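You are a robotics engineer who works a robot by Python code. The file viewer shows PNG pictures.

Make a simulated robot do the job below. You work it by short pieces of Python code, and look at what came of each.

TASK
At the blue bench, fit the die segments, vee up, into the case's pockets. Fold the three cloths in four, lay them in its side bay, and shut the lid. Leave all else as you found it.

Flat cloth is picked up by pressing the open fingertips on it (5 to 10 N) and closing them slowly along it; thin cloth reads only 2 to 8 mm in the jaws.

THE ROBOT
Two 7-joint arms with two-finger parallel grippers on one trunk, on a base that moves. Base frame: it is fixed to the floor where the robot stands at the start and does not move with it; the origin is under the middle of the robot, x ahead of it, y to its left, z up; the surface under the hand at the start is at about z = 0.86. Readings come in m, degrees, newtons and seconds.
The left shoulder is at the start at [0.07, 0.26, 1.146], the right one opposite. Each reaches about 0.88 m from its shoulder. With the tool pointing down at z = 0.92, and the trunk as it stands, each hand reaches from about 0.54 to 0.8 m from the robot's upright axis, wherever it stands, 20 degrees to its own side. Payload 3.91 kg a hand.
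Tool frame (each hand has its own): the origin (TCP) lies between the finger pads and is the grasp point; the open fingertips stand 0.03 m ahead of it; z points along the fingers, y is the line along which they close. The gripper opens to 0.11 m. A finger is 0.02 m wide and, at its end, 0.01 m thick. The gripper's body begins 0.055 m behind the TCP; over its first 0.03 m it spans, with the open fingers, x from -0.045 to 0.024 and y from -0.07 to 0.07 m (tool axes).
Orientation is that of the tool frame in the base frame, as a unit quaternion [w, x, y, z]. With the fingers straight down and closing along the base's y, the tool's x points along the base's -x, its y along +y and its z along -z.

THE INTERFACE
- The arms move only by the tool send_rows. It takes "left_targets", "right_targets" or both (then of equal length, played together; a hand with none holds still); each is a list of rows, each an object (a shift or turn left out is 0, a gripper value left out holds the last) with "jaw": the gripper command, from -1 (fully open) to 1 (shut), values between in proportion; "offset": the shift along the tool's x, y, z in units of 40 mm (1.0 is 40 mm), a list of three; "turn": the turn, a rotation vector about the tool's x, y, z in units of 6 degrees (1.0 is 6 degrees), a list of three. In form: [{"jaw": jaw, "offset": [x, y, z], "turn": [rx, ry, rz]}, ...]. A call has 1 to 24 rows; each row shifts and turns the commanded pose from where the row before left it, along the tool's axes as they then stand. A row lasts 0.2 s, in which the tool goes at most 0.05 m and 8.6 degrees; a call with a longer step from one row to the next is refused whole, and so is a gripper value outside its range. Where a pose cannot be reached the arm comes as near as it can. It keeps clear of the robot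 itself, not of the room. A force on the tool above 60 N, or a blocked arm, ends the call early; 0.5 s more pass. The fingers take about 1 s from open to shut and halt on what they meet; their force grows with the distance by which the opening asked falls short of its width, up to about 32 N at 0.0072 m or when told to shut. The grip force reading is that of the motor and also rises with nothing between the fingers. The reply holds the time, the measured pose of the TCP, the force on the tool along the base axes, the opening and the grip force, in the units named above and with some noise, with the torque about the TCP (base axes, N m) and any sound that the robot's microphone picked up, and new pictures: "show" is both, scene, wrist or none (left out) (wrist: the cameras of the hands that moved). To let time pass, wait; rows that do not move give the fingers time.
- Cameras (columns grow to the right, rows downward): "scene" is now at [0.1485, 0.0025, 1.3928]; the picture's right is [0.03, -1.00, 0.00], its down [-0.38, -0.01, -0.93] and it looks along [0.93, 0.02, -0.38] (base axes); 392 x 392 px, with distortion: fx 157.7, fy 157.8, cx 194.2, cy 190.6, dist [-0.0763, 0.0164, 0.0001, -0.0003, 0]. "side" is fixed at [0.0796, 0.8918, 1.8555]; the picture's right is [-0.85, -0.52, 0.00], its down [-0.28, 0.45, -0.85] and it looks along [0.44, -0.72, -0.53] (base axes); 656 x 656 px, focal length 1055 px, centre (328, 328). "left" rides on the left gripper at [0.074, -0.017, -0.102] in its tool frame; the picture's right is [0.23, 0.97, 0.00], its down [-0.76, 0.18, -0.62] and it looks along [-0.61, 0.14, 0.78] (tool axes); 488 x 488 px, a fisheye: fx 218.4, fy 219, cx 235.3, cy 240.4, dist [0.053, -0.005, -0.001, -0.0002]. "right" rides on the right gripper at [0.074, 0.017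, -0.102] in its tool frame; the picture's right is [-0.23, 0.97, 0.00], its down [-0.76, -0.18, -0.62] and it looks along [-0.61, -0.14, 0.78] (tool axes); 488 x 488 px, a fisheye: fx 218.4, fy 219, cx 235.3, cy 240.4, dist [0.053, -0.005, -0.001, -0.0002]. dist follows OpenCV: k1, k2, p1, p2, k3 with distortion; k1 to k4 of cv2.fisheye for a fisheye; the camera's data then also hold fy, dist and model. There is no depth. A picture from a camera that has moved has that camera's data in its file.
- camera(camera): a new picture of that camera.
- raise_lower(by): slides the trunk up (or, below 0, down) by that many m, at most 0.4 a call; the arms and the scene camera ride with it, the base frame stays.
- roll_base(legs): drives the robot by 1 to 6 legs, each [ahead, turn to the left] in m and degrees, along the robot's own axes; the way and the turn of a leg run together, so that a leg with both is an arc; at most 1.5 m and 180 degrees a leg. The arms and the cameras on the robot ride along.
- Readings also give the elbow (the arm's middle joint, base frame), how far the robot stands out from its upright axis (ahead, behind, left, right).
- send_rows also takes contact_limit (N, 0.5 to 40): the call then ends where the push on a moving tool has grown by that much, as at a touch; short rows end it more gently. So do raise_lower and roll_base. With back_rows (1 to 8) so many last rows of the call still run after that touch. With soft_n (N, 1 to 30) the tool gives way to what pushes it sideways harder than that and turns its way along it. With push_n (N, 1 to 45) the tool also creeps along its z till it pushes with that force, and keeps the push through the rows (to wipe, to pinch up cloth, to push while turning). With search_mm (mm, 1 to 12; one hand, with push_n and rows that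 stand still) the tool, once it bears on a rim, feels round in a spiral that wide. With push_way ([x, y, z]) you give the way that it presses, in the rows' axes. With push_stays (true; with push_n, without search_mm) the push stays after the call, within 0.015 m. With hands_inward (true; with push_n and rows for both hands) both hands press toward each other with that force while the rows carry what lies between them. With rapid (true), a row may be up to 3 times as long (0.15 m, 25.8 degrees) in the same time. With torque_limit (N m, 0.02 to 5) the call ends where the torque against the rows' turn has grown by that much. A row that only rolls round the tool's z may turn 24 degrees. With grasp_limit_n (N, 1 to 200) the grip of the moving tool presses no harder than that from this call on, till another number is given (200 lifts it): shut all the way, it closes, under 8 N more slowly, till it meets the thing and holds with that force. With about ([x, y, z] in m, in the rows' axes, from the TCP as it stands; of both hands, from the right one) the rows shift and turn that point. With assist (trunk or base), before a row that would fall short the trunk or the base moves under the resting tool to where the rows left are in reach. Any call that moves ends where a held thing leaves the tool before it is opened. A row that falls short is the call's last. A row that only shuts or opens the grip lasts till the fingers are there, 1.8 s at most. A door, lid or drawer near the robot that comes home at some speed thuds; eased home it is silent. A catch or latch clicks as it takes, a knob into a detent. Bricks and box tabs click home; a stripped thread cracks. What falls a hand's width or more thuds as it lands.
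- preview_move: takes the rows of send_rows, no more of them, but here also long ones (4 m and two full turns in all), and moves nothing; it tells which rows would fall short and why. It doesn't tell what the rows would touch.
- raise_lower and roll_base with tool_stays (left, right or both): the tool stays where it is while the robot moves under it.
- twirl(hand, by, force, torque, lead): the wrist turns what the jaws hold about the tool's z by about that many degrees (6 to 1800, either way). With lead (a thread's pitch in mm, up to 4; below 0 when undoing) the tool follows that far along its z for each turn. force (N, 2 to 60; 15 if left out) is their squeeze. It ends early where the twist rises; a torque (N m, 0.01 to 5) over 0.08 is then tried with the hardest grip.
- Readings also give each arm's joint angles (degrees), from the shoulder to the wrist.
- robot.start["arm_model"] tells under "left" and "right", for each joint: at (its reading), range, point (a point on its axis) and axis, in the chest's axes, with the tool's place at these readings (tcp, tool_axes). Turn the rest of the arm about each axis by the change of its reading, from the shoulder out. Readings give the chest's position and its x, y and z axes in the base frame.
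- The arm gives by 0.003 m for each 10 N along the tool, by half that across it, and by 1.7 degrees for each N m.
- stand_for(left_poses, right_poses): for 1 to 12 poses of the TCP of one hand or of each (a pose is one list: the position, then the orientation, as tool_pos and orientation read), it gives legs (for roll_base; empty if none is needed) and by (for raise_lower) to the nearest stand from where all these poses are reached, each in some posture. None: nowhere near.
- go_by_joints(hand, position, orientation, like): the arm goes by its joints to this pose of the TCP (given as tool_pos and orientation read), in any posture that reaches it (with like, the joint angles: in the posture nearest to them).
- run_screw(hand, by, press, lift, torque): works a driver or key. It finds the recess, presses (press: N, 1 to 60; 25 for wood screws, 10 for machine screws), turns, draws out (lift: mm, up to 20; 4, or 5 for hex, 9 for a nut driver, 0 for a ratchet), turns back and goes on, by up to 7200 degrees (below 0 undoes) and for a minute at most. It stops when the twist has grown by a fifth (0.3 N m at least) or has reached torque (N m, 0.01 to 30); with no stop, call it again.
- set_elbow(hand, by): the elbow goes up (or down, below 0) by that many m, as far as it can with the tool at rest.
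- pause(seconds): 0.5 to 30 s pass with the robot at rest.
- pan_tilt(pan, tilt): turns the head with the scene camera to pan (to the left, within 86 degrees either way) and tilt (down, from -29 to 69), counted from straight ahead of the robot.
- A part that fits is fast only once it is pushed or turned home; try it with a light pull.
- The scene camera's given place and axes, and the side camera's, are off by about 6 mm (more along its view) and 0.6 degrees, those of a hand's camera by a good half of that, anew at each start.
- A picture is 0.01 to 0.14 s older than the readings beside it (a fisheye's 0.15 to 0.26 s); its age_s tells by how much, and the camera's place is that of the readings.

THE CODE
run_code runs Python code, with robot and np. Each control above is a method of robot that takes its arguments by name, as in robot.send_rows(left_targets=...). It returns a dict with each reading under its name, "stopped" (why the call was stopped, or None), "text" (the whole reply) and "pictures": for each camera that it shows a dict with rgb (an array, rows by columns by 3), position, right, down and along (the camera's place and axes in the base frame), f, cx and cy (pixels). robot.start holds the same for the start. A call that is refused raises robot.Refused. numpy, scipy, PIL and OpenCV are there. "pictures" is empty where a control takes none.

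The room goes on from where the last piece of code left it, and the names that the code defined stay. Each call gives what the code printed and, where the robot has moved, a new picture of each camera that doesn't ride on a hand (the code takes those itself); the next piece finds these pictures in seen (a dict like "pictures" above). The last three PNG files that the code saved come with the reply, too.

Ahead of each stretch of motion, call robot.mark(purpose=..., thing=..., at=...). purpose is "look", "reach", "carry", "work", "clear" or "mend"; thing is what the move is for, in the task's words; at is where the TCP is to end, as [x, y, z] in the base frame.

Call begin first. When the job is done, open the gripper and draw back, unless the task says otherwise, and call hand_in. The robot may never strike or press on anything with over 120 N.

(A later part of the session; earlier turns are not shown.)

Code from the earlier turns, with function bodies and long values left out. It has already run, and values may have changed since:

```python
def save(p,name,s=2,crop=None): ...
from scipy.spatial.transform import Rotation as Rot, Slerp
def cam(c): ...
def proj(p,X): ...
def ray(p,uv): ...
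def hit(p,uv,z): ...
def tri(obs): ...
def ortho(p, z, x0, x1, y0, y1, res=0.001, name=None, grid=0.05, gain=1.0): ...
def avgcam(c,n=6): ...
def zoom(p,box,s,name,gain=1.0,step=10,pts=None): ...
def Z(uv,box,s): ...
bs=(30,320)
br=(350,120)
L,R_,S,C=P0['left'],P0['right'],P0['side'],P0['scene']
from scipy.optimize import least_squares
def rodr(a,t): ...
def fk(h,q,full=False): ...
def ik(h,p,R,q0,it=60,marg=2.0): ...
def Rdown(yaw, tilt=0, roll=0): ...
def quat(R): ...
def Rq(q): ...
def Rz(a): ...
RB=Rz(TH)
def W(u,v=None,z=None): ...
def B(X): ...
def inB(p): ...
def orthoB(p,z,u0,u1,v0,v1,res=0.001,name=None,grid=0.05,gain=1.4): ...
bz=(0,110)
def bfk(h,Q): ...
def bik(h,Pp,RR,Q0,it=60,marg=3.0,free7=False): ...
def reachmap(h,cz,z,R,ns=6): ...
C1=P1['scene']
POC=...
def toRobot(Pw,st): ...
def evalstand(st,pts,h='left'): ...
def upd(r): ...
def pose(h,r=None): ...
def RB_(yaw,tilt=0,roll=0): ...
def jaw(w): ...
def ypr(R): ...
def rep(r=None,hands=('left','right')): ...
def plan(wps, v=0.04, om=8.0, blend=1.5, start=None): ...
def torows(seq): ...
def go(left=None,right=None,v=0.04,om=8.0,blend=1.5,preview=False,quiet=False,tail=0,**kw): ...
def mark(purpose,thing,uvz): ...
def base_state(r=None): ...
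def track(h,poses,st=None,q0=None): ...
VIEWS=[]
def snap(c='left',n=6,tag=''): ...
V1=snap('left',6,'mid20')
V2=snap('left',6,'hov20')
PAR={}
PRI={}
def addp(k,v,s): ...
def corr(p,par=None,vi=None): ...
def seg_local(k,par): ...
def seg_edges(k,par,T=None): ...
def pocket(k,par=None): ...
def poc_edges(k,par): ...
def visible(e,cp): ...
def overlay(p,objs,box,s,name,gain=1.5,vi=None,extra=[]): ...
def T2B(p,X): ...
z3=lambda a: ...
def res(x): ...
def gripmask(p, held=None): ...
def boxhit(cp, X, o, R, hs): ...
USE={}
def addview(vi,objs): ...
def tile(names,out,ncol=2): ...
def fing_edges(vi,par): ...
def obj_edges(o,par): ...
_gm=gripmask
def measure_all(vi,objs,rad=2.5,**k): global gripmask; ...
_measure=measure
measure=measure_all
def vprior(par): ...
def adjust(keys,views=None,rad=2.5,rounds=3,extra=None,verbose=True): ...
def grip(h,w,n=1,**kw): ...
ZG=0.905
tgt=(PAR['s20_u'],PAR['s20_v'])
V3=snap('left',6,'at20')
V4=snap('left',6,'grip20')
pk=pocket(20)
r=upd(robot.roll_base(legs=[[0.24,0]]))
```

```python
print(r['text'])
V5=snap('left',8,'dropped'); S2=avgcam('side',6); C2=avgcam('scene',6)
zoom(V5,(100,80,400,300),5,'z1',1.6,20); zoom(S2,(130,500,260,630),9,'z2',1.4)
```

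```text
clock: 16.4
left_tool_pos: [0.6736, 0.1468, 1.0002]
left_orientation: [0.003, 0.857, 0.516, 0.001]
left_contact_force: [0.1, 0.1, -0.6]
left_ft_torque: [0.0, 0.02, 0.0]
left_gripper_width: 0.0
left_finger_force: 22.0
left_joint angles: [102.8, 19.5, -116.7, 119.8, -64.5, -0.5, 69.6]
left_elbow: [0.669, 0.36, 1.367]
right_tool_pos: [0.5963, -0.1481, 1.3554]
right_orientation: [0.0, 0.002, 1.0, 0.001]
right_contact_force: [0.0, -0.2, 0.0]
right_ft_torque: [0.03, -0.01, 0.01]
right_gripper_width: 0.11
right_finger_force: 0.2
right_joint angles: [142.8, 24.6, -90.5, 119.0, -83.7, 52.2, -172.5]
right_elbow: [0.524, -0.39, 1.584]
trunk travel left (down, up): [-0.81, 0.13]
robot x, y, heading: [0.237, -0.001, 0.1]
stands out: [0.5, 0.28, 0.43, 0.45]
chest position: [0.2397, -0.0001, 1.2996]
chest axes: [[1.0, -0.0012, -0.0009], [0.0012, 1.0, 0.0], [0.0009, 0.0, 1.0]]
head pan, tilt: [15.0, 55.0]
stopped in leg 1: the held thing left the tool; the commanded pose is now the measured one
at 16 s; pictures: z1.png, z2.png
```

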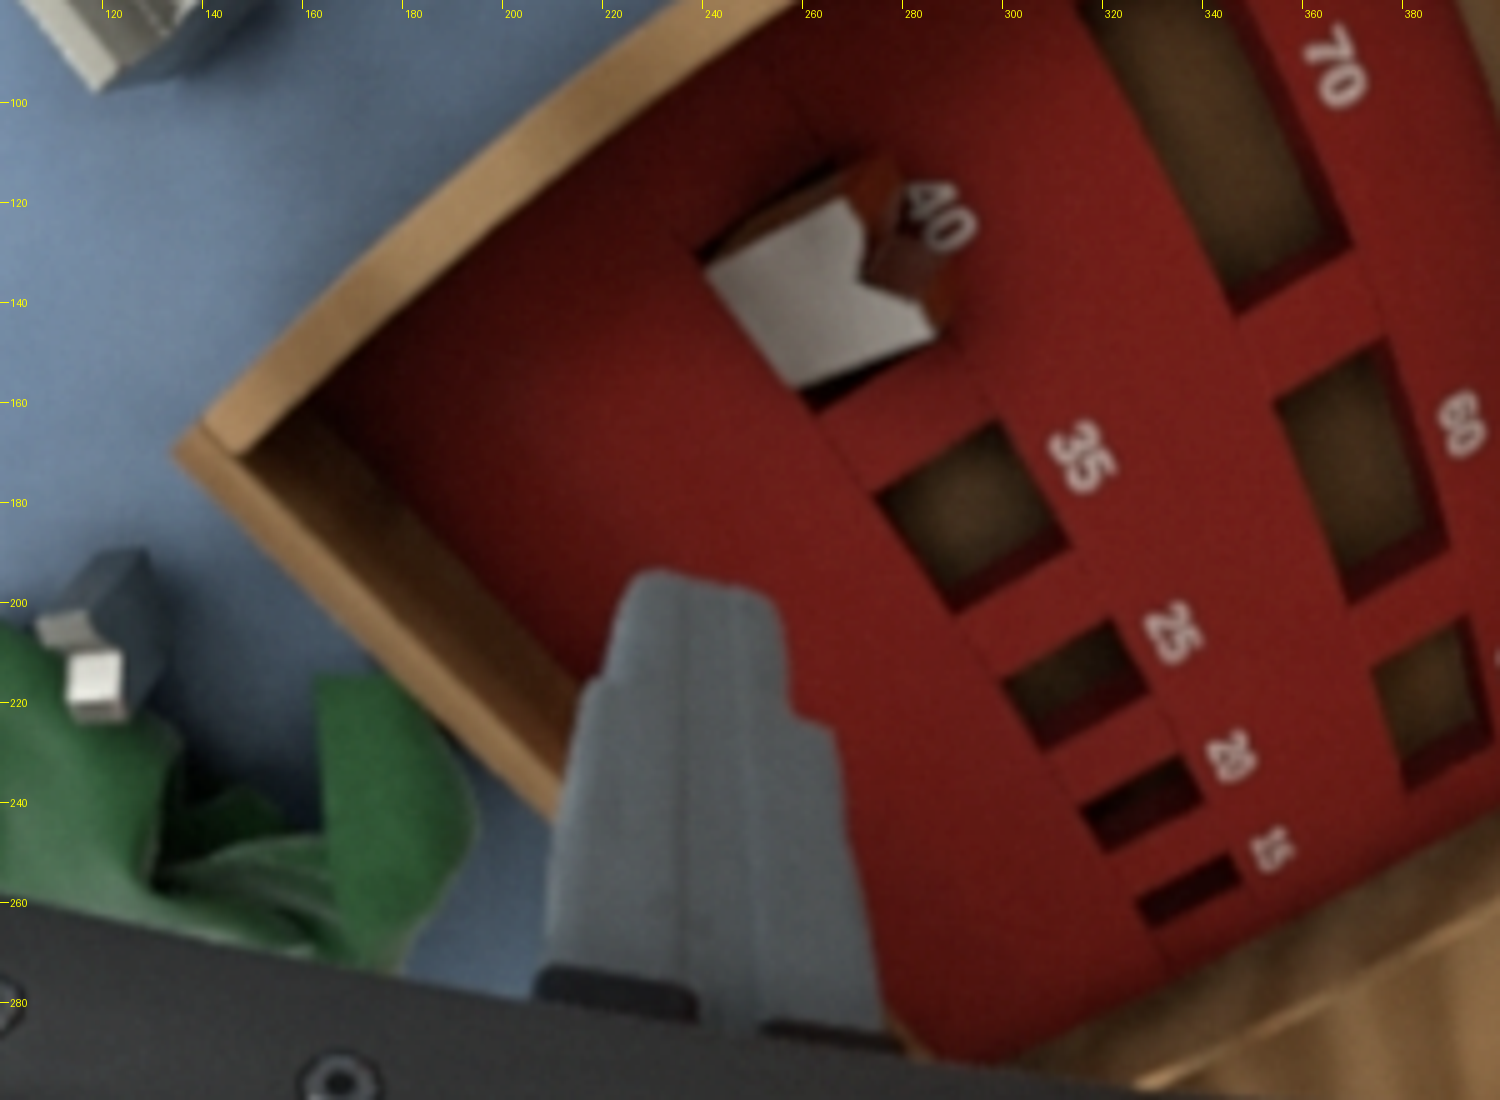

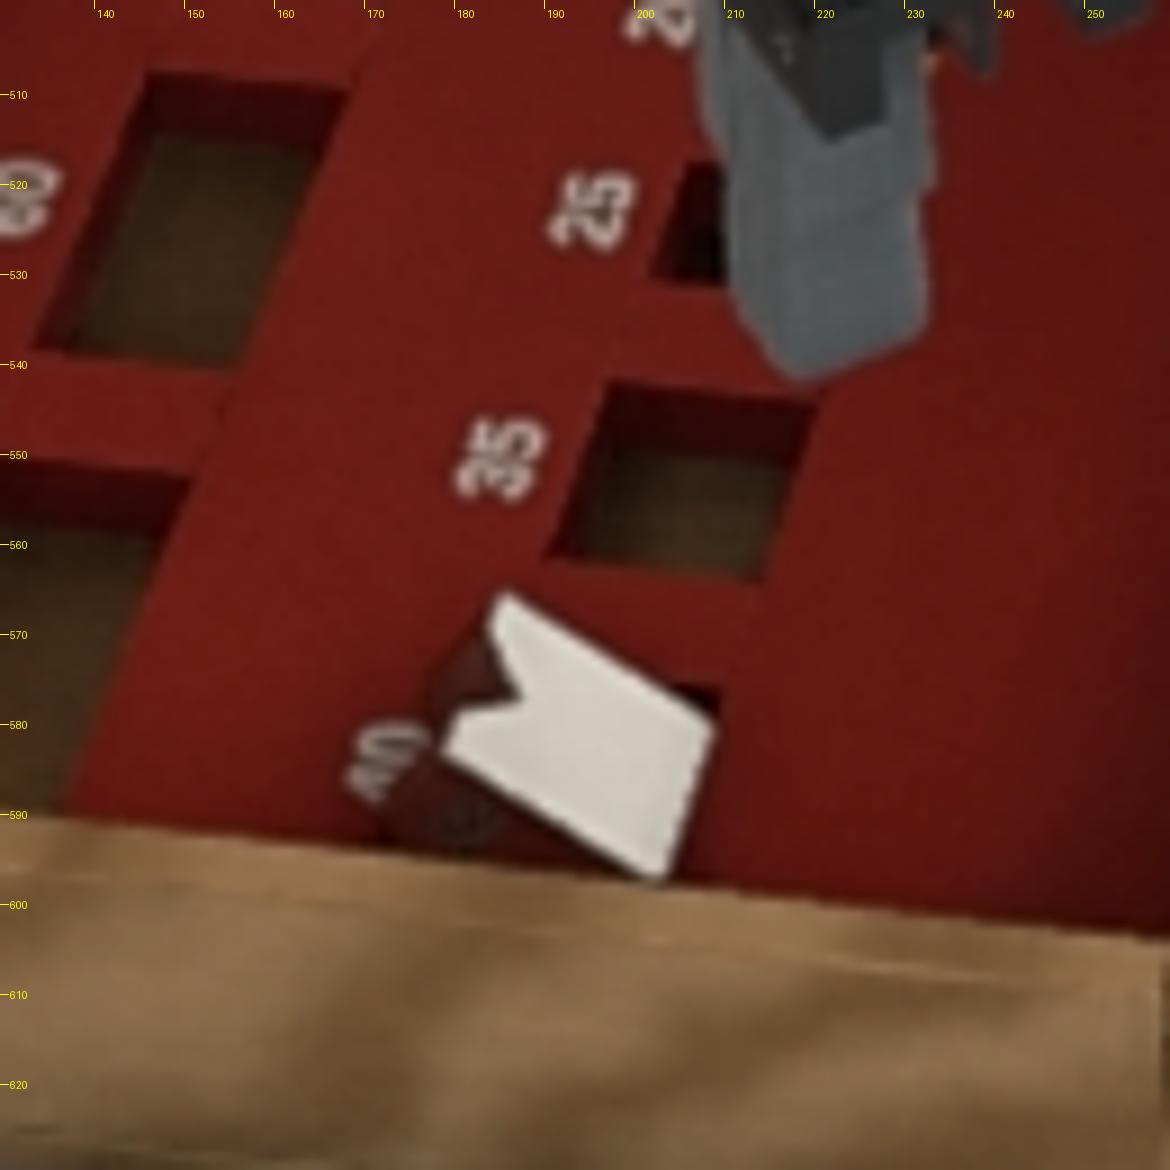

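```python
print([ (i,v['tag']) for i,v in enumerate(VIEWS)])
i5=len(VIEWS)-1
addview(i5,[('p',k) for k in (70,60,50,35,25,20,15)]+[('s',15)])
addview(4,[('s',20)])
# loosen the finger model a little
PRI['fx']=(0.010,0.001); PRI['fz']=(0.030,0.001); PRI['fy']=(0,0.0005)
adjust(list(PAR),rounds=4,rad=3)
overlay(V5,[('p',k) for k in POC]+[('s',15)],(100,60,410,290),5,'z1',vi=i5)
def pnp(obs,Xl,x0):
    def f(x):
        R=Rot.from_rotvec(x[3:]).as_matrix(); X=Xl@R.T+x[:3]
        return np.concatenate([(proj(q,X)-uv).ravel()*w for q,uv,w in obs])
    s=least_squares(f,x0,x_scale=[.001]*3+[.02]*3); return s.x,f(s.x)
# side camera from pocket corners
spx={(60,'RR'):(146,72),(60,'FR'):(352,93),(60,'RL'):(28,348),(60,'FL'):(236,372),(35,'RR'):(606,380),(35,'FR'):(824,402),(35,'RL'):(541,558),(35,'FL'):(762,585),(25,'RR'):(688,160),(25,'RL'):(646,279),(70,'FR'):(193,479)}
def pcorner(k,c): return pocket(k)+Rz(PAR['ca'])@np.array([(0.015+PAR['clr']/2)*(1 if c[0]=='R' else -1),(k/2000+PAR['clr']/2)*(1 if c[1]=='L' else -1),0])
SX=[pcorner(*k) for k in spx]; Suv=[Z(v,(130,500),9) for v in spx.values()]
SX+=[np.array([PAR['s15_u'],PAR['s15_v'],PAR['zb']])+Rz(PAR['s15_a'])@np.array(a) for a in [(0.0075,0.015,0.035),(-0.0075,0.015,0.035),(-0.0075,0.015,0),(0.0075,-0.015,0.035),(-0.0075,-0.015,0.035)]]
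Suv+=[Z(v,(290,400),5) for v in [(158,1133),(203,1163),(205,1262),(240,1063),(287,1095)]]
def camfit(p,X,uv,st=0.006,sr=0.6):
    q0=inB(p); M0=np.array([q0['right'],q0['down'],q0['along']]).T
    def mk(x):
        q=dict(q0); q['position']=q0['position']+M0@x[:3]; q['right'],q['down'],q['along']=(M0@Rot.from_rotvec(x[3:]).as_matrix()).T; return q
    f=lambda x:np.r_[(proj(mk(x),np.array(X))-np.array(uv)).ravel()/0.5,x[:3]/[st,st,1.5*st],x[3:]/np.radians(sr)]
    s=least_squares(f,np.zeros(6),x_scale=0.003); print('cam',(s.x[:3]*1000).round(1),np.degrees(s.x[3:]).round(2),'rms',np.sqrt(np.mean(f(s.x)[:-6]**2))*0.5); return s.x
SIDEX=camfit(S2,SX,Suv)
for a,i in zip('xyz',range(3)): addp('side_t'+a,SIDEX[i],0.006); addp('side_r'+a,SIDEX[3+i],0.01); addp('scene_t'+a,0,0.006); addp('scene_r'+a,0,0.01)
def corr(p,par=None,vi=None):
    par=par or PAR; c=p.get('cam'); q=inB(p)
    if c is not None:
        M=np.array([q['right'],q['down'],q['along']]).T
        dt=np.array([par[c+'_t'+a] for a in 'xyz']); dr=np.array([par[c+'_r'+a] for a in 'xyz'])
        if vi is not None and 'v%d_tx'%vi in par:
            dt=dt+[par['v%d_t%s'%(vi,a)] for a in 'xyz']; dr=dr+[par['v%d_r%s'%(vi,a)] for a in 'xyz']
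        q['position']=q['position']+M@dt; M=M@Rot.from_rotvec(dr).as_matrix(); q['right'],q['down'],q['along']=M.T
    return q
_avg=avgcam
def avgcam(c,n=6):
    p=_avg(c,n); p['cam']=c; return p
S2['cam']='side'; S['cam']='side'; C2['cam']='scene'; C1['cam']='scene'; C['cam']='scene'
Xl=np.array([(0.01,0.015,0),(0.01,-0.015,0),(0.01,0.015,0.035),(0.01,-0.015,0.035),(0.01,0,0.027)])
# local x = end-face normal (up), local z = vee direction (+u); local y = -v
uv5=np.array([Z(v,(100,80),5) for v in [(795,390),(705,265),(940,335),(845,197),(860,281)]]); uvS=np.array([Z(v,(130,500),9) for v in [(717,727),(662,884),(503,590),(440,750),(522,697)]])
R0=np.array([[0,0,1],[0,-1,0],[1,0,0]]).T@Rot.from_euler('y',25,degrees=True).as_matrix()
x,e=pnp([(corr(V5,vi=i5),uv5,1),(corr(S2),uvS,1)],Xl,np.r_[0.705,-0.115,0.878,Rot.from_matrix(R0).as_rotvec()])
Rs=Rot.from_rotvec(x[3:]).as_matrix(); os_=x[:3]; print(os_.round(4),Rs.round(3),e.round(1))
print(np.array([Rs@np.array((a,b,c))+os_ for a in(-.01,.01) for b in(-.015,.015) for c in(0,.035)]).round(4))
```

```text
[(0, 'start'), (1, 'start'), (2, 'mid20'), (3, 'hov20'), (4, 'at20'), (5, 'grip20'), (6, 'dropped')]
rms px 0s60:0.21(30) 0s35:0.18(22) 0s70:0.40(33) 0s50:0.22(28) 0s40:0.17(22) 0s25:0.31(10) 0s15:0.35(10) 0s20:0.36(18) 0p70:0.13(14) 0p60:0.19(3) 0p40:0.19(11) 0p25:0.03(2) 0p20:0.15(2) 0p15:0.31(4) 0f0:0.31(16) 1s60:0.36(15) 1s35:0.45(14) 1s70:0.56(14) 1s50:0.47(18) 1s40:0.65(9) 1s25:0.49(9) 1s15:0.34(12) 1s20:0.36(10) 1f1:0.17(28) 2s20:0.22(28) 2s15:0.34(24) 2s35:0.27(40) 2s70:0.55(54) 2p70:0.14(17) 2p60:0.13(12) 2p50:0.18(2) 2p40:0.08(14) 2p35:0.16(11) 2p25:0.09(5) 2f2:0.98(22) 3s20:0.39(34) 3s15:0.20(41) 3f3:0.51(28) 6p70:0.09(47) 6p60:0.11(31) 6p50:0.12(21) 6p35:0.11(25) 6p25:0.10(17) 6p20:0.16(14) 6p15:0.16(10) 6s15:0.29(27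) 4s20:0.34(49)
left_tx=-2.13(0.32) left_rx=-0.31(0.10) left_ty=-2.23(0.67) left_ry=0.19(0.12) left_tz=1.80(0.98) left_rz=-0.54(0.09) right_tx=0.67(0.33) right_rx=-0.14(0.17) right_ty=-0.86(0.76) right_ry=0.08(0.11) right_tz=-0.13(0.89) right_rz=0.46(0.10) zb=862.35(1.21) H=34.78(0.31) Wd=30.17(0.15) va=7.96(0.09) vd=8.73(0.52) s60_u=667.91(0.75) s60_v=255.07(0.83) s60_a=63.07(0.71) s35_u=655.20(0.45) s35_v=18.92(0.48) s35_a=85.67(0.69) s70_u=785.59(0.69) s70_v=81.34(0.67) s70_a=74.80(0.50) s50_u=769.23(0.98) s50_v=220.02(0.90) s50_a=-36.57(1.22) s40_u=783.53(1.06) s40_v=296.25(0.99) s40_a=3.19(2.03) s25_u=844.22(1.10) s25_v=204.48(1.06) s25_a=-50.45(2.65) s15_u=536.16(0.41) s15_v=-75.45(0.39) s15_a=-33.36(0.63) s20_u=458.60(0.41) s20_v=-18.86(0.37) s20_a=9.69(0.49) cu=716.70(0.42) cv=-94.02(0.57) ca=0.51(0.13) zi=888.01(1.34) row=85.14(0.27) clr=1.17(0.14) gap=22.60(0.19) rowv=-0.50(0.26) fx=9.83(0.15) fz=29.90(0.94) fy=0.80(0.17)
cam [0.1 0.5 3.3] [0.04 0.4  0.16] rms 0.35121731736119655
[ 0.7077 -0.112   0.8813] [[-0.582 -0.002  0.813]
 [-0.003 -1.    -0.004]
 [ 0.813 -0.004  0.582]] [-0.2 -0.2 -0.2  0.5 -0.2  0.5  0.3 -0.2 -0.3  0.4 -0.7 -0.4 -0.6 -0.2
 -0.2  0.4  0.3  0.1 -0.2  0.5]
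[[ 0.7135 -0.097   0.8733]
 [ 0.742  -0.0972  0.8936]
 [ 0.7134 -0.127   0.8731]
 [ 0.7419 -0.1272  0.8935]
 [ 0.7019 -0.0971  0.8895]
 [ 0.7303 -0.0972  0.9099]
 [ 0.7018 -0.1271  0.8894]
 [ 0.7303 -0.1272  0.9098]]
at 16 s; pictures: z1.png
```

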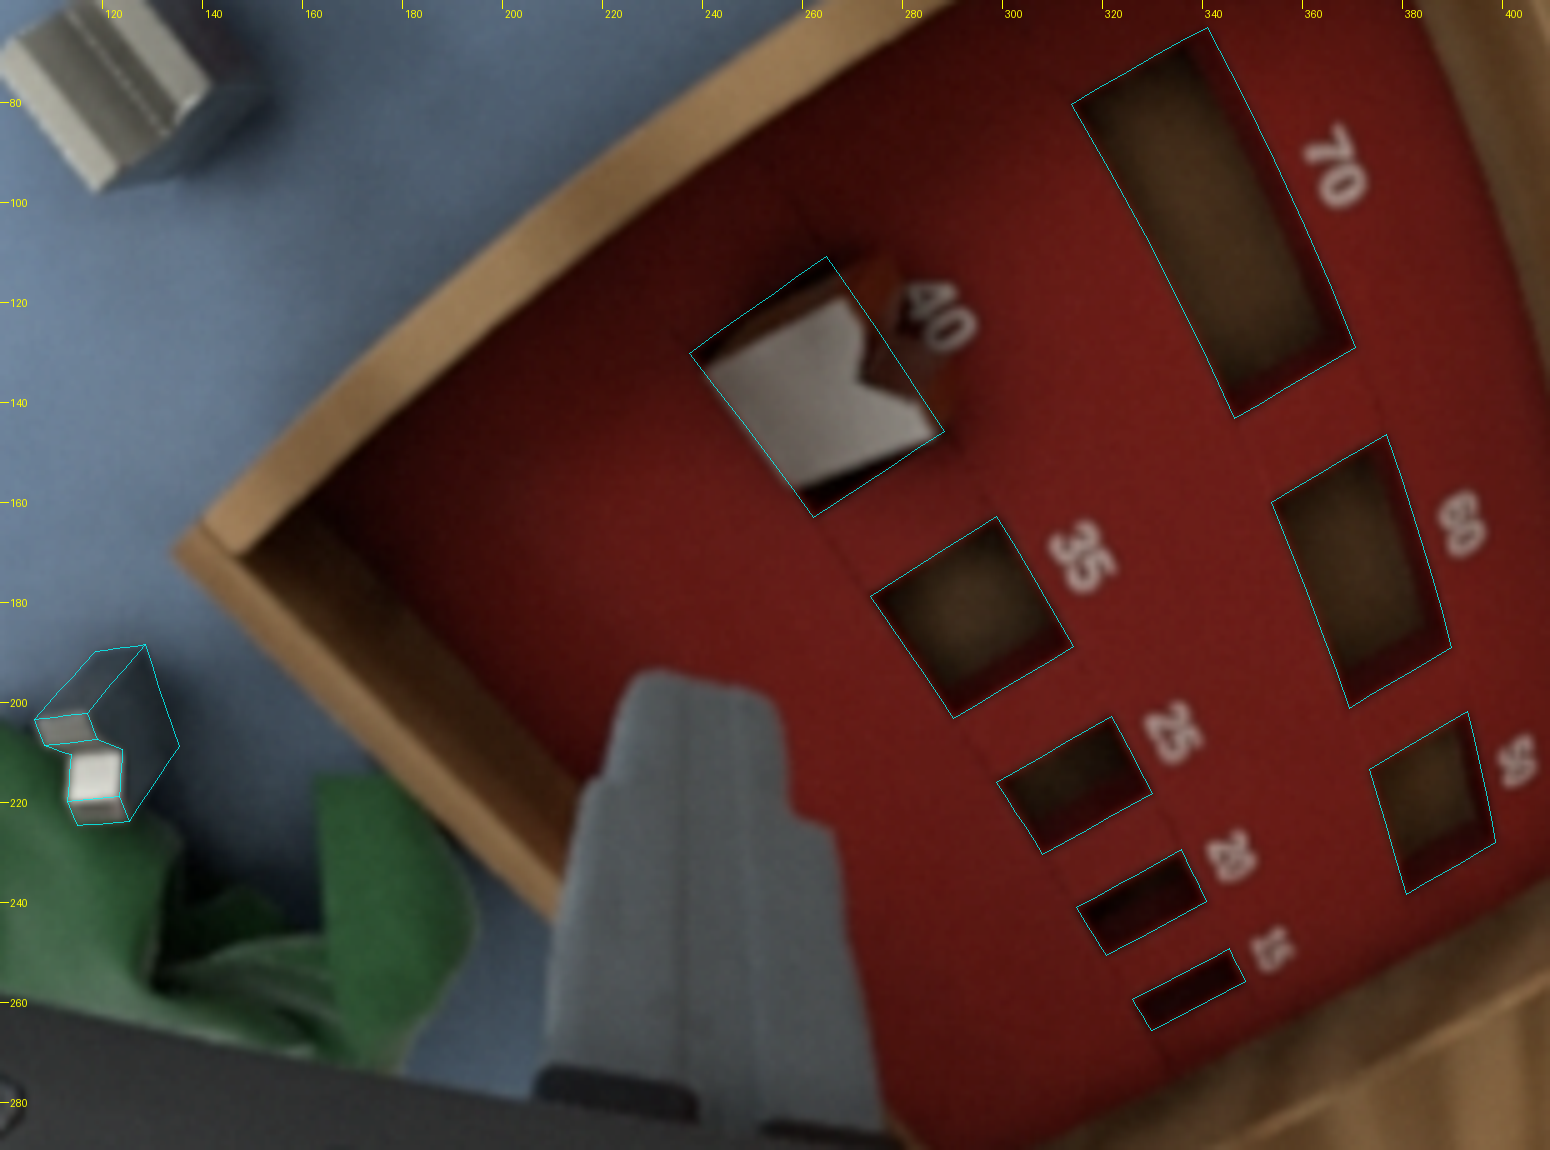

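```python
zoom(S,(0,170,200,400),5,'a',1.4,20); zoom(S,(0,400,200,630),5,'b',1.4,20); tile(['a','b'],'z1')
zoom(C1,(170,35,320,170),9,'z2',1.5,20)
zoom(C,(130,155,280,280),9,'z3',1.5,20)
```

```text
at 16 s; pictures: z1.png, z2.png, z3.png
```

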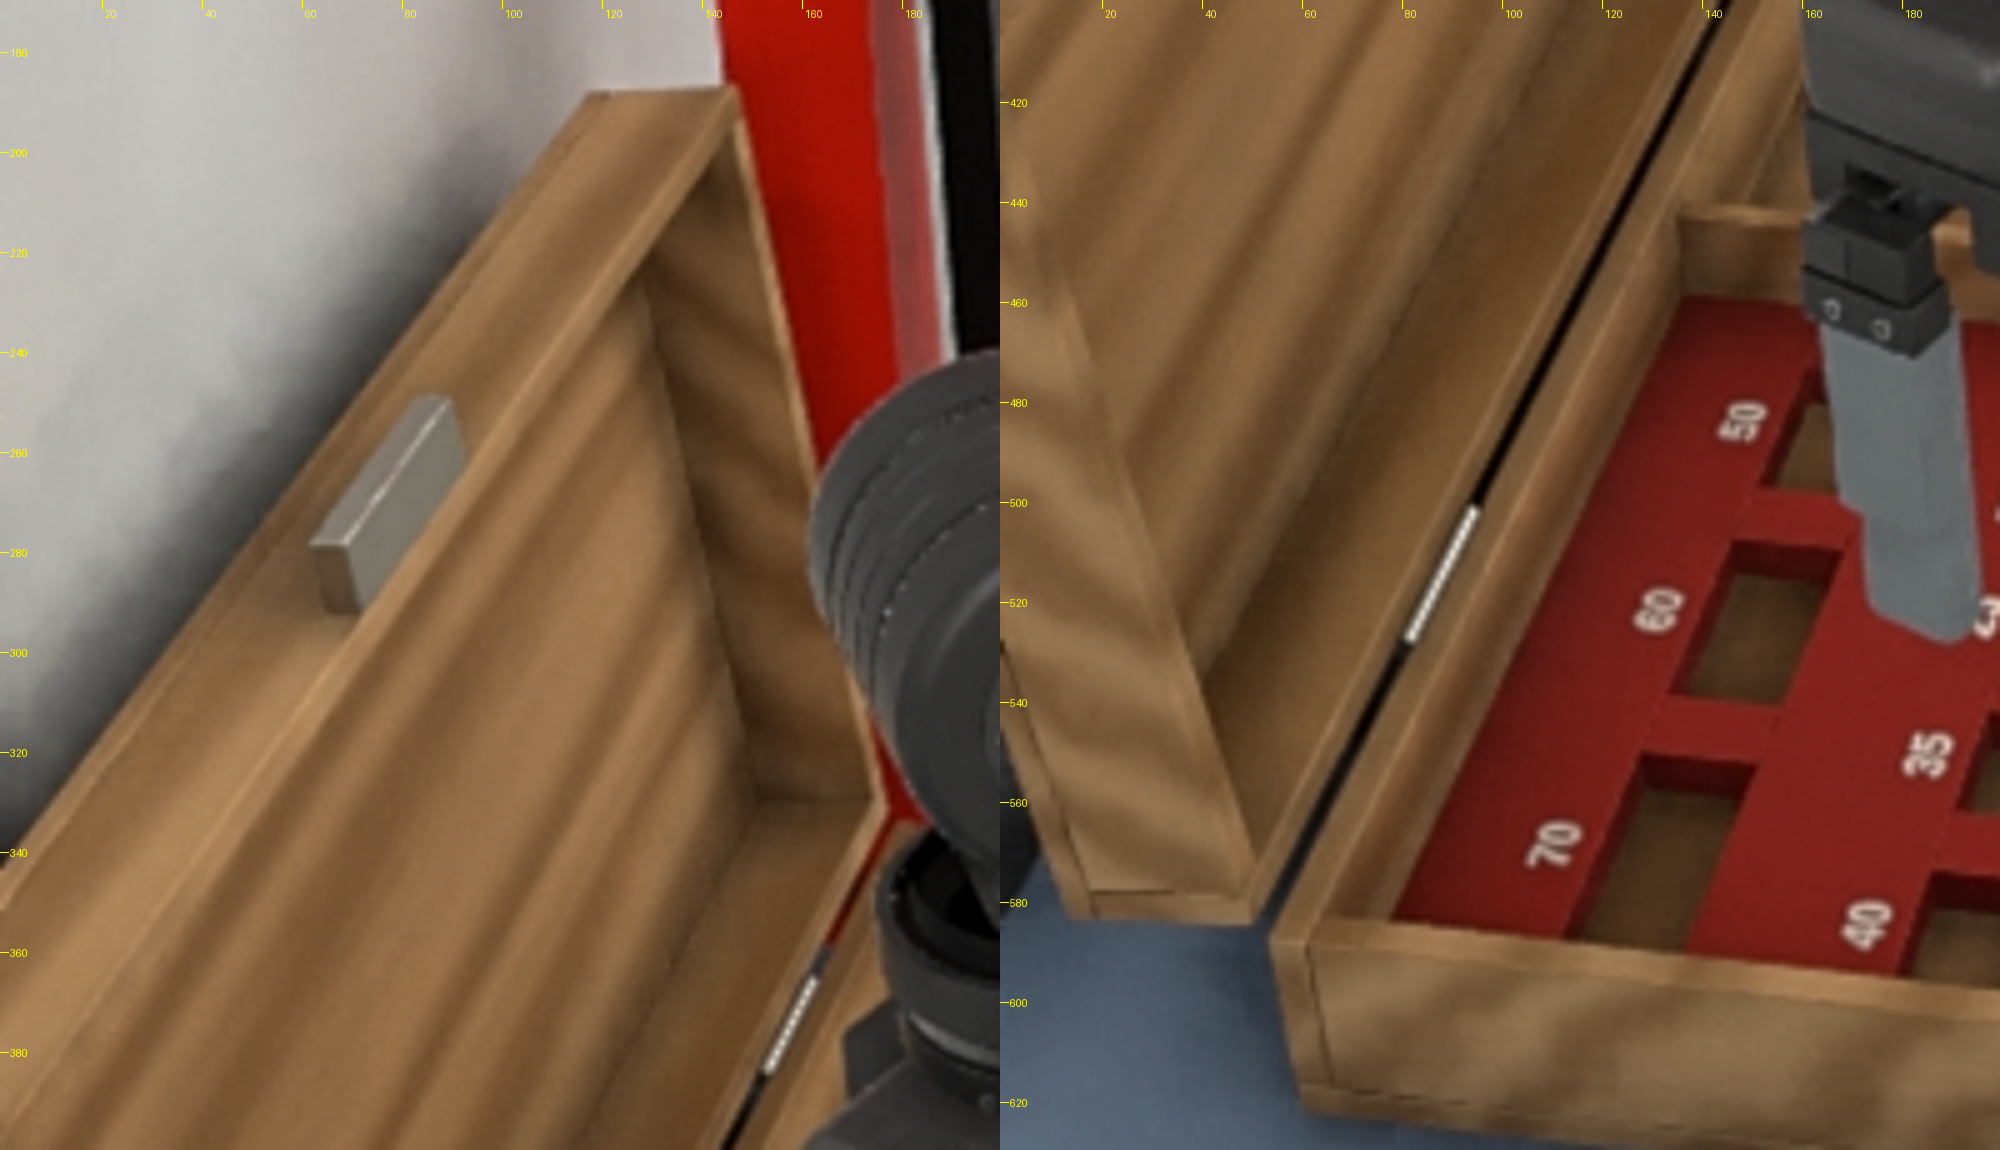

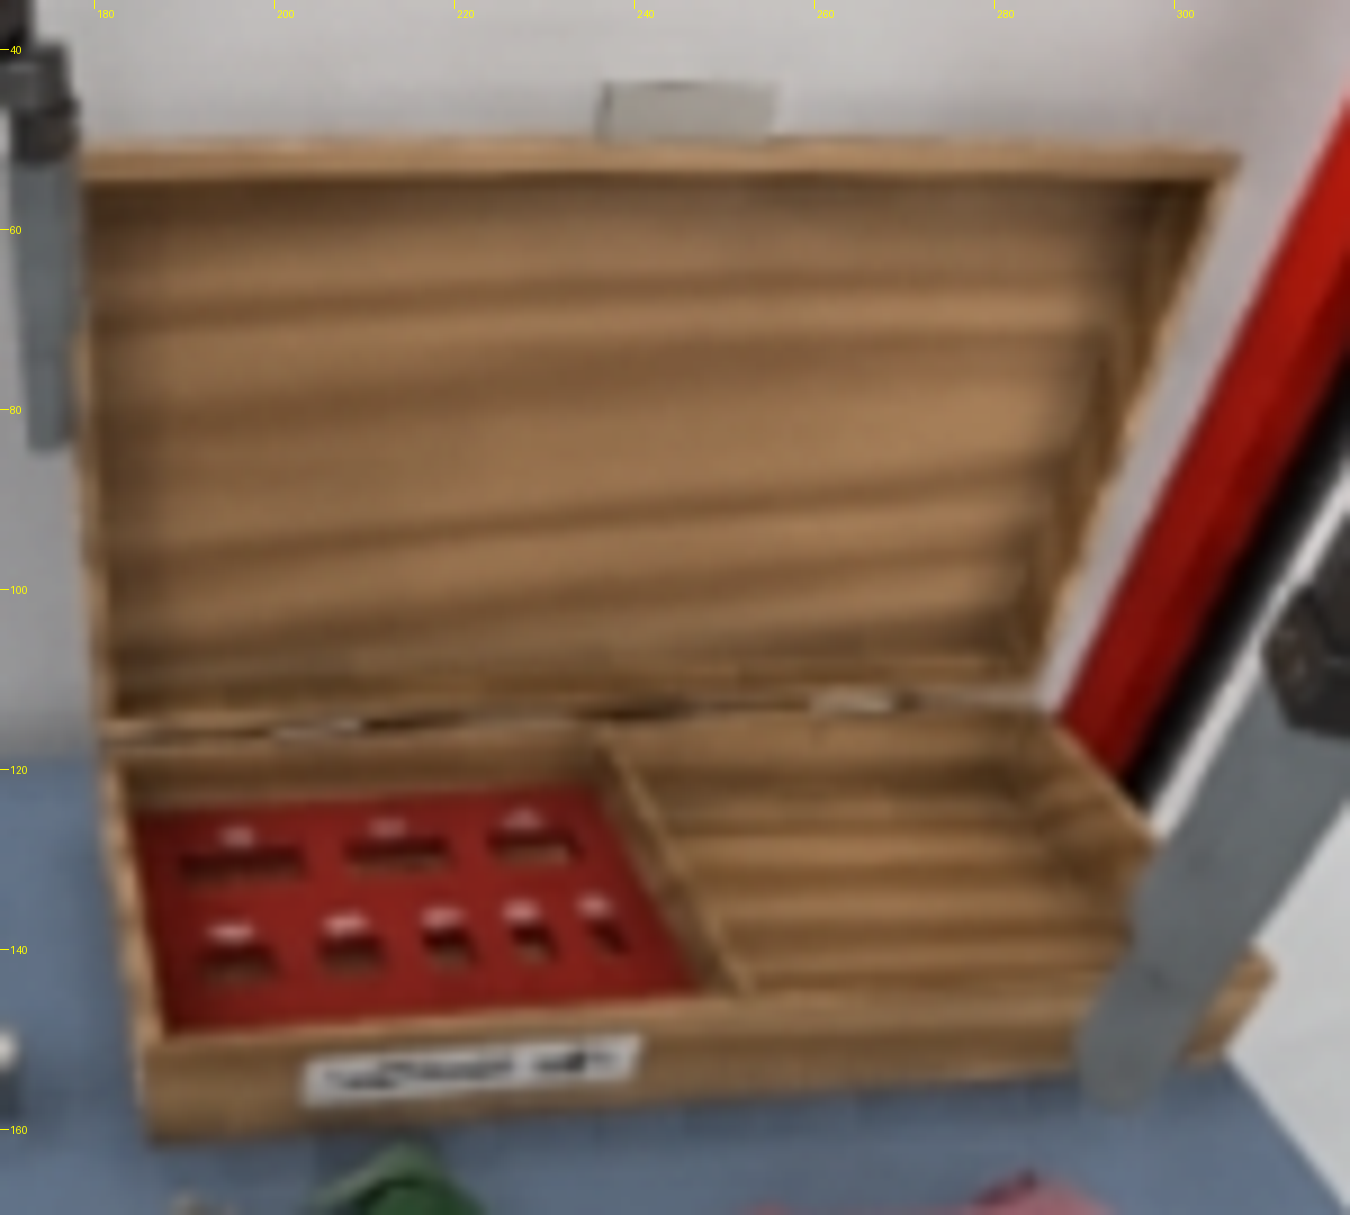

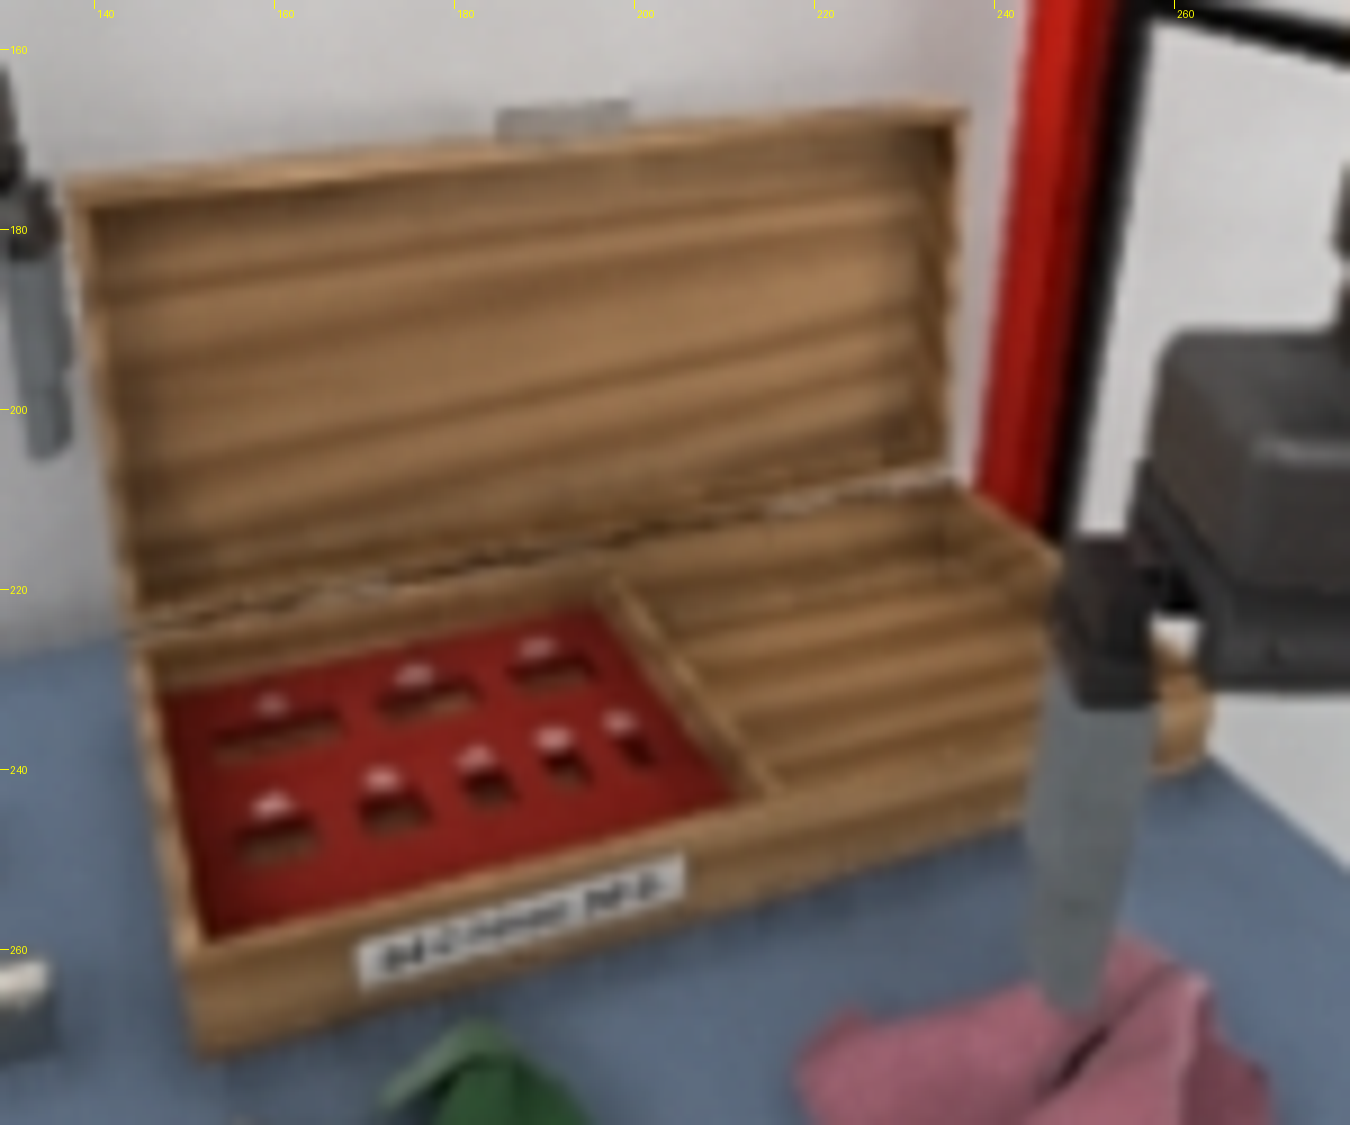

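```python
qS=corr(S); b1=(170,35); b3=(130,155)
def pts3(d):
    for k,ob in d.items():
        X,e=tri(ob); print(k,X.round(4),[a.tolist() for a in e])
pts3({'lid top right rim':[(qS,Z((738,87),(0,170),5)),(corr(C1),Z((1245,152),b1,9)),(corr(C),Z((970,105),b3,9))],
'tab right':[(qS,Z((448,398),(0,170),5)),(corr(C1),Z((780,86),b1,9)),(corr(C),Z((632,100),b3,9))],
'tab left':[(qS,Z((346,546),(0,170),5)),(corr(C1),Z((608,86),b1,9)),(corr(C),Z((498,112),b3,9))],
'case top FL':[(qS,Z((948,1166),bs,4)),(corr(V5,vi=6),Z((169,449),(100,80),5)),(corr(R_,vi=1),Z((385,836),br,9))],
'case top RL':[(qS,Z((96,1068),bs,4)),(corr(V1,vi=2),z3((1328,625))),(corr(L,vi=0),Z((1326,822),bz,6))],
'case top FR':[(qS,Z((1220,110),bs,4)),(corr(C1),Z((1280,972),b1,9)),(corr(L,vi=0),Z((40,538),bz,6))],
'lid bottom left rim':[(qS,Z((252,925),(0,400),5)),(corr(V1,vi=2),z3((1338,632)))]})
print('divider',hit(qS,Z((425,487),bs,4),0.917).round(3),hit(qS,Z((1080,540),bs,4),0.917).round(3))
from scipy.spatial.distance import cdist
def armpts(h,q,st):
    p,R,pts,axs=fk(h,q,True); T=lambda X:B(np.asarray(X)@Rz(st[2]).T+[st[0],st[1],st[3]])
    return dict(elbow=T(pts[3]),j5=T(pts[4]),wrist=T(pts[5]),cam=T(p+R@np.array([0.074,-0.017 if h=='left' else 0.017,-0.102])))
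st=base_state()
for phi in (15,20,25):
    q,e=track('left',[(W(0.73,-0.112,0.96),RB_(-170,phi/2)),(W(0.735,-0.112,0.921),RB_(-180,phi))])[-1]
    print(phi,q.round(),round(e,4),{k:v.round(3).tolist() for k,v in armpts('left',q,st).items()})
    q,e=track('left',[(W(0.73,-0.2,0.96),RB_(-225,0)),(W(0.718,-0.255,0.92),RB_(-270,phi-54.4))],q0=q)[-1]
    print('  place',q.round(),round(e,4),{k:v.round(3).tolist() for k,v in armpts('left',q,st).items()})
```

```text
lid top right rim [ 0.9073 -0.6303  1.1769] [[-0.8, 4.1], [0.7, -1.4], [0.5, -0.1]]
tab right [ 0.9101 -0.3859  1.1984] [[-0.3, 3.4], [0.3, -1.3], [0.4, 0.0]]
tab left [ 0.9071 -0.3024  1.1993] [[-0.2, 4.2], [-0.2, -1.4], [0.8, -0.1]]
case top FL [ 0.6129 -0.0562  0.9232] [[-0.1, 0.4], [-0.3, 0.4], [-0.1, 0.2]]
case top RL [ 0.872  -0.0562  0.9223] [[0.1, 0.9], [0.1, 0.8], [0.1, 0.0]]
case top FR [ 0.6177 -0.6347  0.9139] [[-1.0, 2.1], [1.2, -1.1], [0.4, -1.1]]
lid bottom left rim [ 0.8756 -0.0557  0.9272] [[0.0, -0.1], [0.0, 0.0]]
divider [ 0.862 -0.349  0.917] [ 0.625 -0.355  0.917]
15 [  94.   21. -124.   94.  -56.   17.    5.] 0.0 {'elbow': [0.764, 0.086, 1.308], 'j5': [0.782, -0.11, 1.182], 'wrist': [0.784, -0.112, 1.105], 'cam': [0.833, -0.095, 1.0]}
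  place [  90.   21. -131.  103.  -10.  -14.  -87.] 0.0 {'elbow': [0.763, 0.089, 1.278], 'j5': [0.736, -0.087, 1.126], 'wrist': [0.718, -0.134, 1.067], 'cam': [0.735, -0.247, 1.046]}
20 [  93.   21. -125.   90.  -56.   23.    2.] 0.0 {'elbow': [0.763, 0.083, 1.304], 'j5': [0.796, -0.111, 1.177], 'wrist': [0.8, -0.112, 1.1], 'cam': [0.839, -0.095, 0.992]}
  place [  92.   18. -132.  102.  -15.  -13.  -82.] 0.0 {'elbow': [0.762, 0.068, 1.294], 'j5': [0.735, -0.107, 1.141], 'wrist': [0.718, -0.148, 1.077], 'cam': [0.735, -0.258, 1.046]}
25 [  93.   20. -126.   85.  -56.   30.   -1.] 0.0 {'elbow': [0.763, 0.078, 1.298], 'j5': [0.808, -0.113, 1.17], 'wrist': [0.815, -0.112, 1.093], 'cam': [0.845, -0.095, 0.982]}
  place [  95.   14. -133.  101.  -20.  -10.  -77.] 0.0 {'elbow': [0.758, 0.046, 1.31], 'j5': [0.732, -0.127, 1.154], 'wrist': [0.718, -0.162, 1.086], 'cam': [0.735, -0.269, 1.045]}
at 16 s; pictures: none, as the robot has not moved
```

```python
phi=20; Rg=RB_(-180.0,phi); up=-B(Rg[:,2]); tip=np.array([0.7245,-0.112,0.893]); g=tip+0.03*up
mark('mend','die segment 20',g)
go(left=[(g+0.028*up,Rg,0.042)],v=0.03)
V6=snap('left',6,'over fallen'); i6=len(VIEWS)-1
HT={}
def held_edges(o,par):
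    k=o[1]; n=o[2]; p=VIEWS[o[3]]; Tp,TR=HT[n]
    R=TR@Rot.from_euler('ZYX',[par[n+'_ya'],par[n+'_pi'],par[n+'_lo']],degrees=True).as_matrix(); t=Tp+TR@np.array([par[n+'_x'],par[n+'_y'],par[n+'_z']])
    tp,tR=p['tool']; return seg_edges(k,par,(B(tR@t+tp),RB.T@tR@R))
E=[proj(corr(V6),np.linspace(e[0],e[1],5)) for e in seg_edges(20,PAR,(os_,Rs)) if visible(e,corr(V6)['position'])]
E+=[proj(corr(V6),np.linspace(e[0],e[1],5)) for k in POC for e in poc_edges(k,PAR)]
zoom(V6,(150,60,400,290),5,'z1',1.7,20,E)
```

```text
t 18.5 stopped: None | base [0.2369, -0.001, 0.1] chest z 1.2996
  left uvz [0.7439, -0.1116, 0.948] ypr [179.93, 19.9, 0.28] F [0.1, -0.3, -0.2] T [0.0, 0.03, -0.01] w 0.0419 grip 0.0 q [96, 22, -124, 90, -58, 26, 1]
  >> left joints allow a turn about the tool's z of: [180.0, -180.0]
at 18 s; pictures: scene, side, z1.png
```

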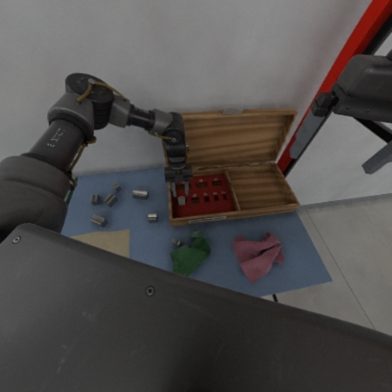

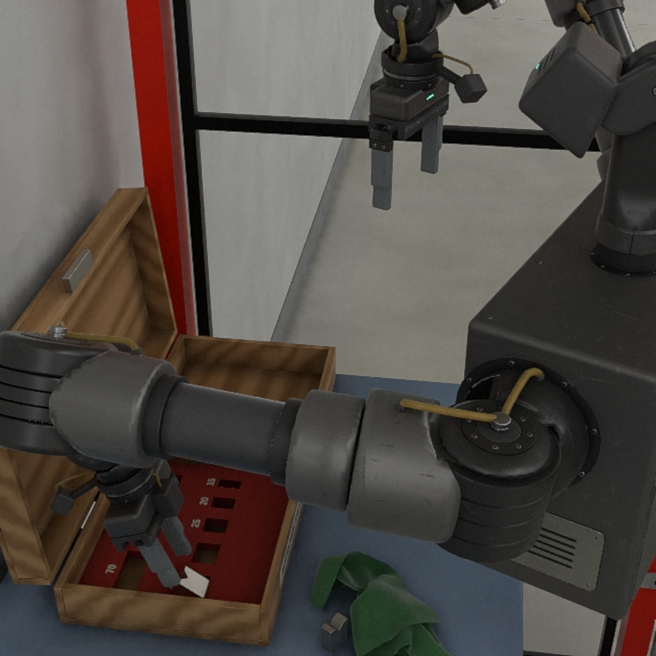

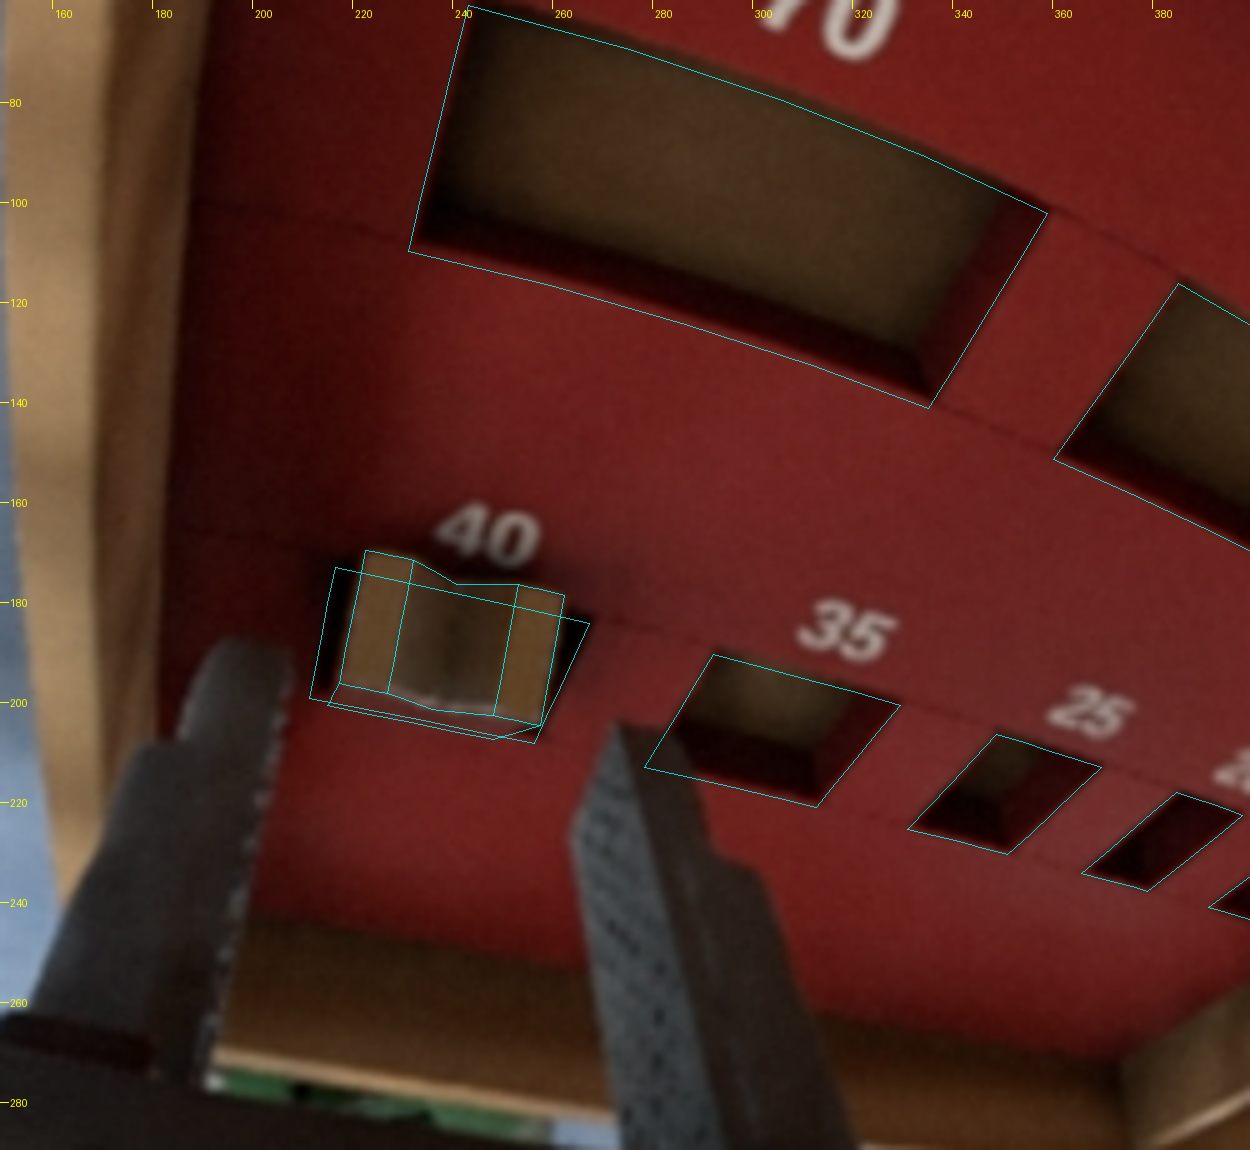

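```python
addview(i6,[('p',k) for k in (70,60,50,35,25,20,15)])
adjust(list(PAR),rounds=4,rad=3)
x,e=pnp([(corr(V5,vi=i5),uv5,1),(corr(S2),uvS,0.3)],Xl,np.r_[os_,Rot.from_matrix(Rs).as_rotvec()]); print(x[:3].round(4),Rot.from_rotvec(x[3:]).as_matrix().round(3))
p,R=pose('left'); p=B(p)
seq=plan({'left':[(g-0.008*up,Rg)]},v=0.005,blend=0)['left']
rows=torows(seq)+[{'offset':[0,0,-0.0012/0.04]}]
r=upd(robot.send_rows(left_targets=rows,contact_limit=3,back_rows=1)); rep(hands=['left'])
```

```text
rms px 0s60:0.20(30) 0s35:0.19(21) 0s70:0.41(33) 0s50:0.22(28) 0s40:0.17(22) 0s25:0.29(9) 0s15:0.36(10) 0s20:0.36(18) 0p70:0.13(14) 0p60:0.22(3) 0p40:0.17(12) 0p25:0.07(2) 0p20:0.10(2) 0p15:0.28(4) 0f0:0.24(30) 1s60:0.37(15) 1s35:0.45(14) 1s70:0.58(16) 1s50:0.47(18) 1s40:0.67(9) 1s25:0.49(9) 1s15:0.34(12) 1s20:0.37(10) 1f1:0.18(28) 2s20:0.23(28) 2s15:0.35(24) 2s35:0.26(40) 2s70:0.55(54) 2p70:0.18(17) 2p60:0.16(12) 2p50:0.24(2) 2p40:0.11(14) 2p35:0.17(11) 2p25:0.11(8) 2f2:0.44(21) 3s20:0.59(36) 3s15:0.20(41) 3f3:0.46(17) 6p70:0.09(47) 6p60:0.11(31) 6p50:0.15(21) 6p35:0.09(26) 6p25:0.14(17) 6p20:0.19(14) 6p15:0.16(10) 6s15:0.29(28) 4s20:0.29(47) 7p70:0.10(78) 7p60:0.12(47) 7p50:0.09(28) 7p35:0.12(23) 7p25:0.09(20) 7p20:0.13(15) 7p15:0.21(12)
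left_tx=-0.84(0.28) left_rx=-0.36(0.08) left_ty=-2.38(0.62) left_ry=0.03(0.10) left_tz=1.58(0.84) left_rz=-0.55(0.08) right_tx=1.18(0.33) right_rx=-0.25(0.18) right_ty=-1.06(0.76) right_ry=-0.10(0.11) right_tz=-2.67(0.85) right_rz=0.45(0.10) zb=861.98(1.04) H=34.94(0.32) Wd=30.07(0.15) va=7.94(0.09) vd=8.67(0.52) s60_u=668.47(0.70) s60_v=254.63(0.80) s60_a=63.01(0.70) s35_u=655.67(0.42) s35_v=18.59(0.43) s35_a=85.61(0.69) s70_u=786.10(0.65) s70_v=80.83(0.57) s70_a=74.76(0.50) s50_u=769.80(0.94) s50_v=219.44(0.82) s50_a=-36.56(1.22) s40_u=784.09(1.00) s40_v=295.51(0.90) s40_a=3.17(2.02) s25_u=844.75(1.07) s25_v=203.84(0.99) s25_a=-50.90(2.80) s15_u=536.42(0.36) s15_v=-75.66(0.39) s15_a=-33.51(0.64) s20_u=458.75(0.37) s20_v=-19.04(0.43) s20_a=9.50(0.49) cu=717.68(0.41) cv=-95.08(0.40) ca=0.30(0.11) zi=887.05(0.95) row=85.41(0.19) clr=1.45(0.09) gap=22.81(0.14) rowv=-0.41(0.17) fx=10.00(0.13) fz=30.36(0.94) fy=1.92(0.16) side_tx=0.15(6.00) side_rx=0.04(0.57) scene_tx=0.00(6.00) scene_rx=0.00(0.57) side_ty=0.50(6.00) side_ry=0.40(0.57) scene_ty=-0.00(6.00) scene_ry=-0.00(0.57) side_tz=3.30(6.00) side_rz=0.16(0.57) scene_tz=-0.00(6.00) scene_rz=0.00(0.57)
[ 0.7085 -0.113   0.8804] [[-0.579  0.     0.816]
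 [-0.002 -1.    -0.001]
 [ 0.816 -0.003  0.579]]
t 20.8 stopped: stopped in row 9 (left hand): the force on the tool changed by as much as was asked; the commanded pose now lies on the row's line, as far along as the tool got | base [0.2369, -0.001, 0.1] chest z 1.2965
  left uvz [0.7337, -0.1118, 0.9178] ypr [-179.87, 19.81, -0.21] F [0.8, 0.0, 0.9] T [-0.03, 0.07, 0.0] w 0.0419 grip 0.0 q [94, 20, -126, 90, -55, 23, 3]
  >> left joints allow a turn about the tool's z of: [180.0, -180.0] | stopped in row 9 (left hand): the force on the tool changed by as much as was asked; the commanded pose now lies on the row's line, as far along as the tool got
at 21 s; pictures: scene, side
```

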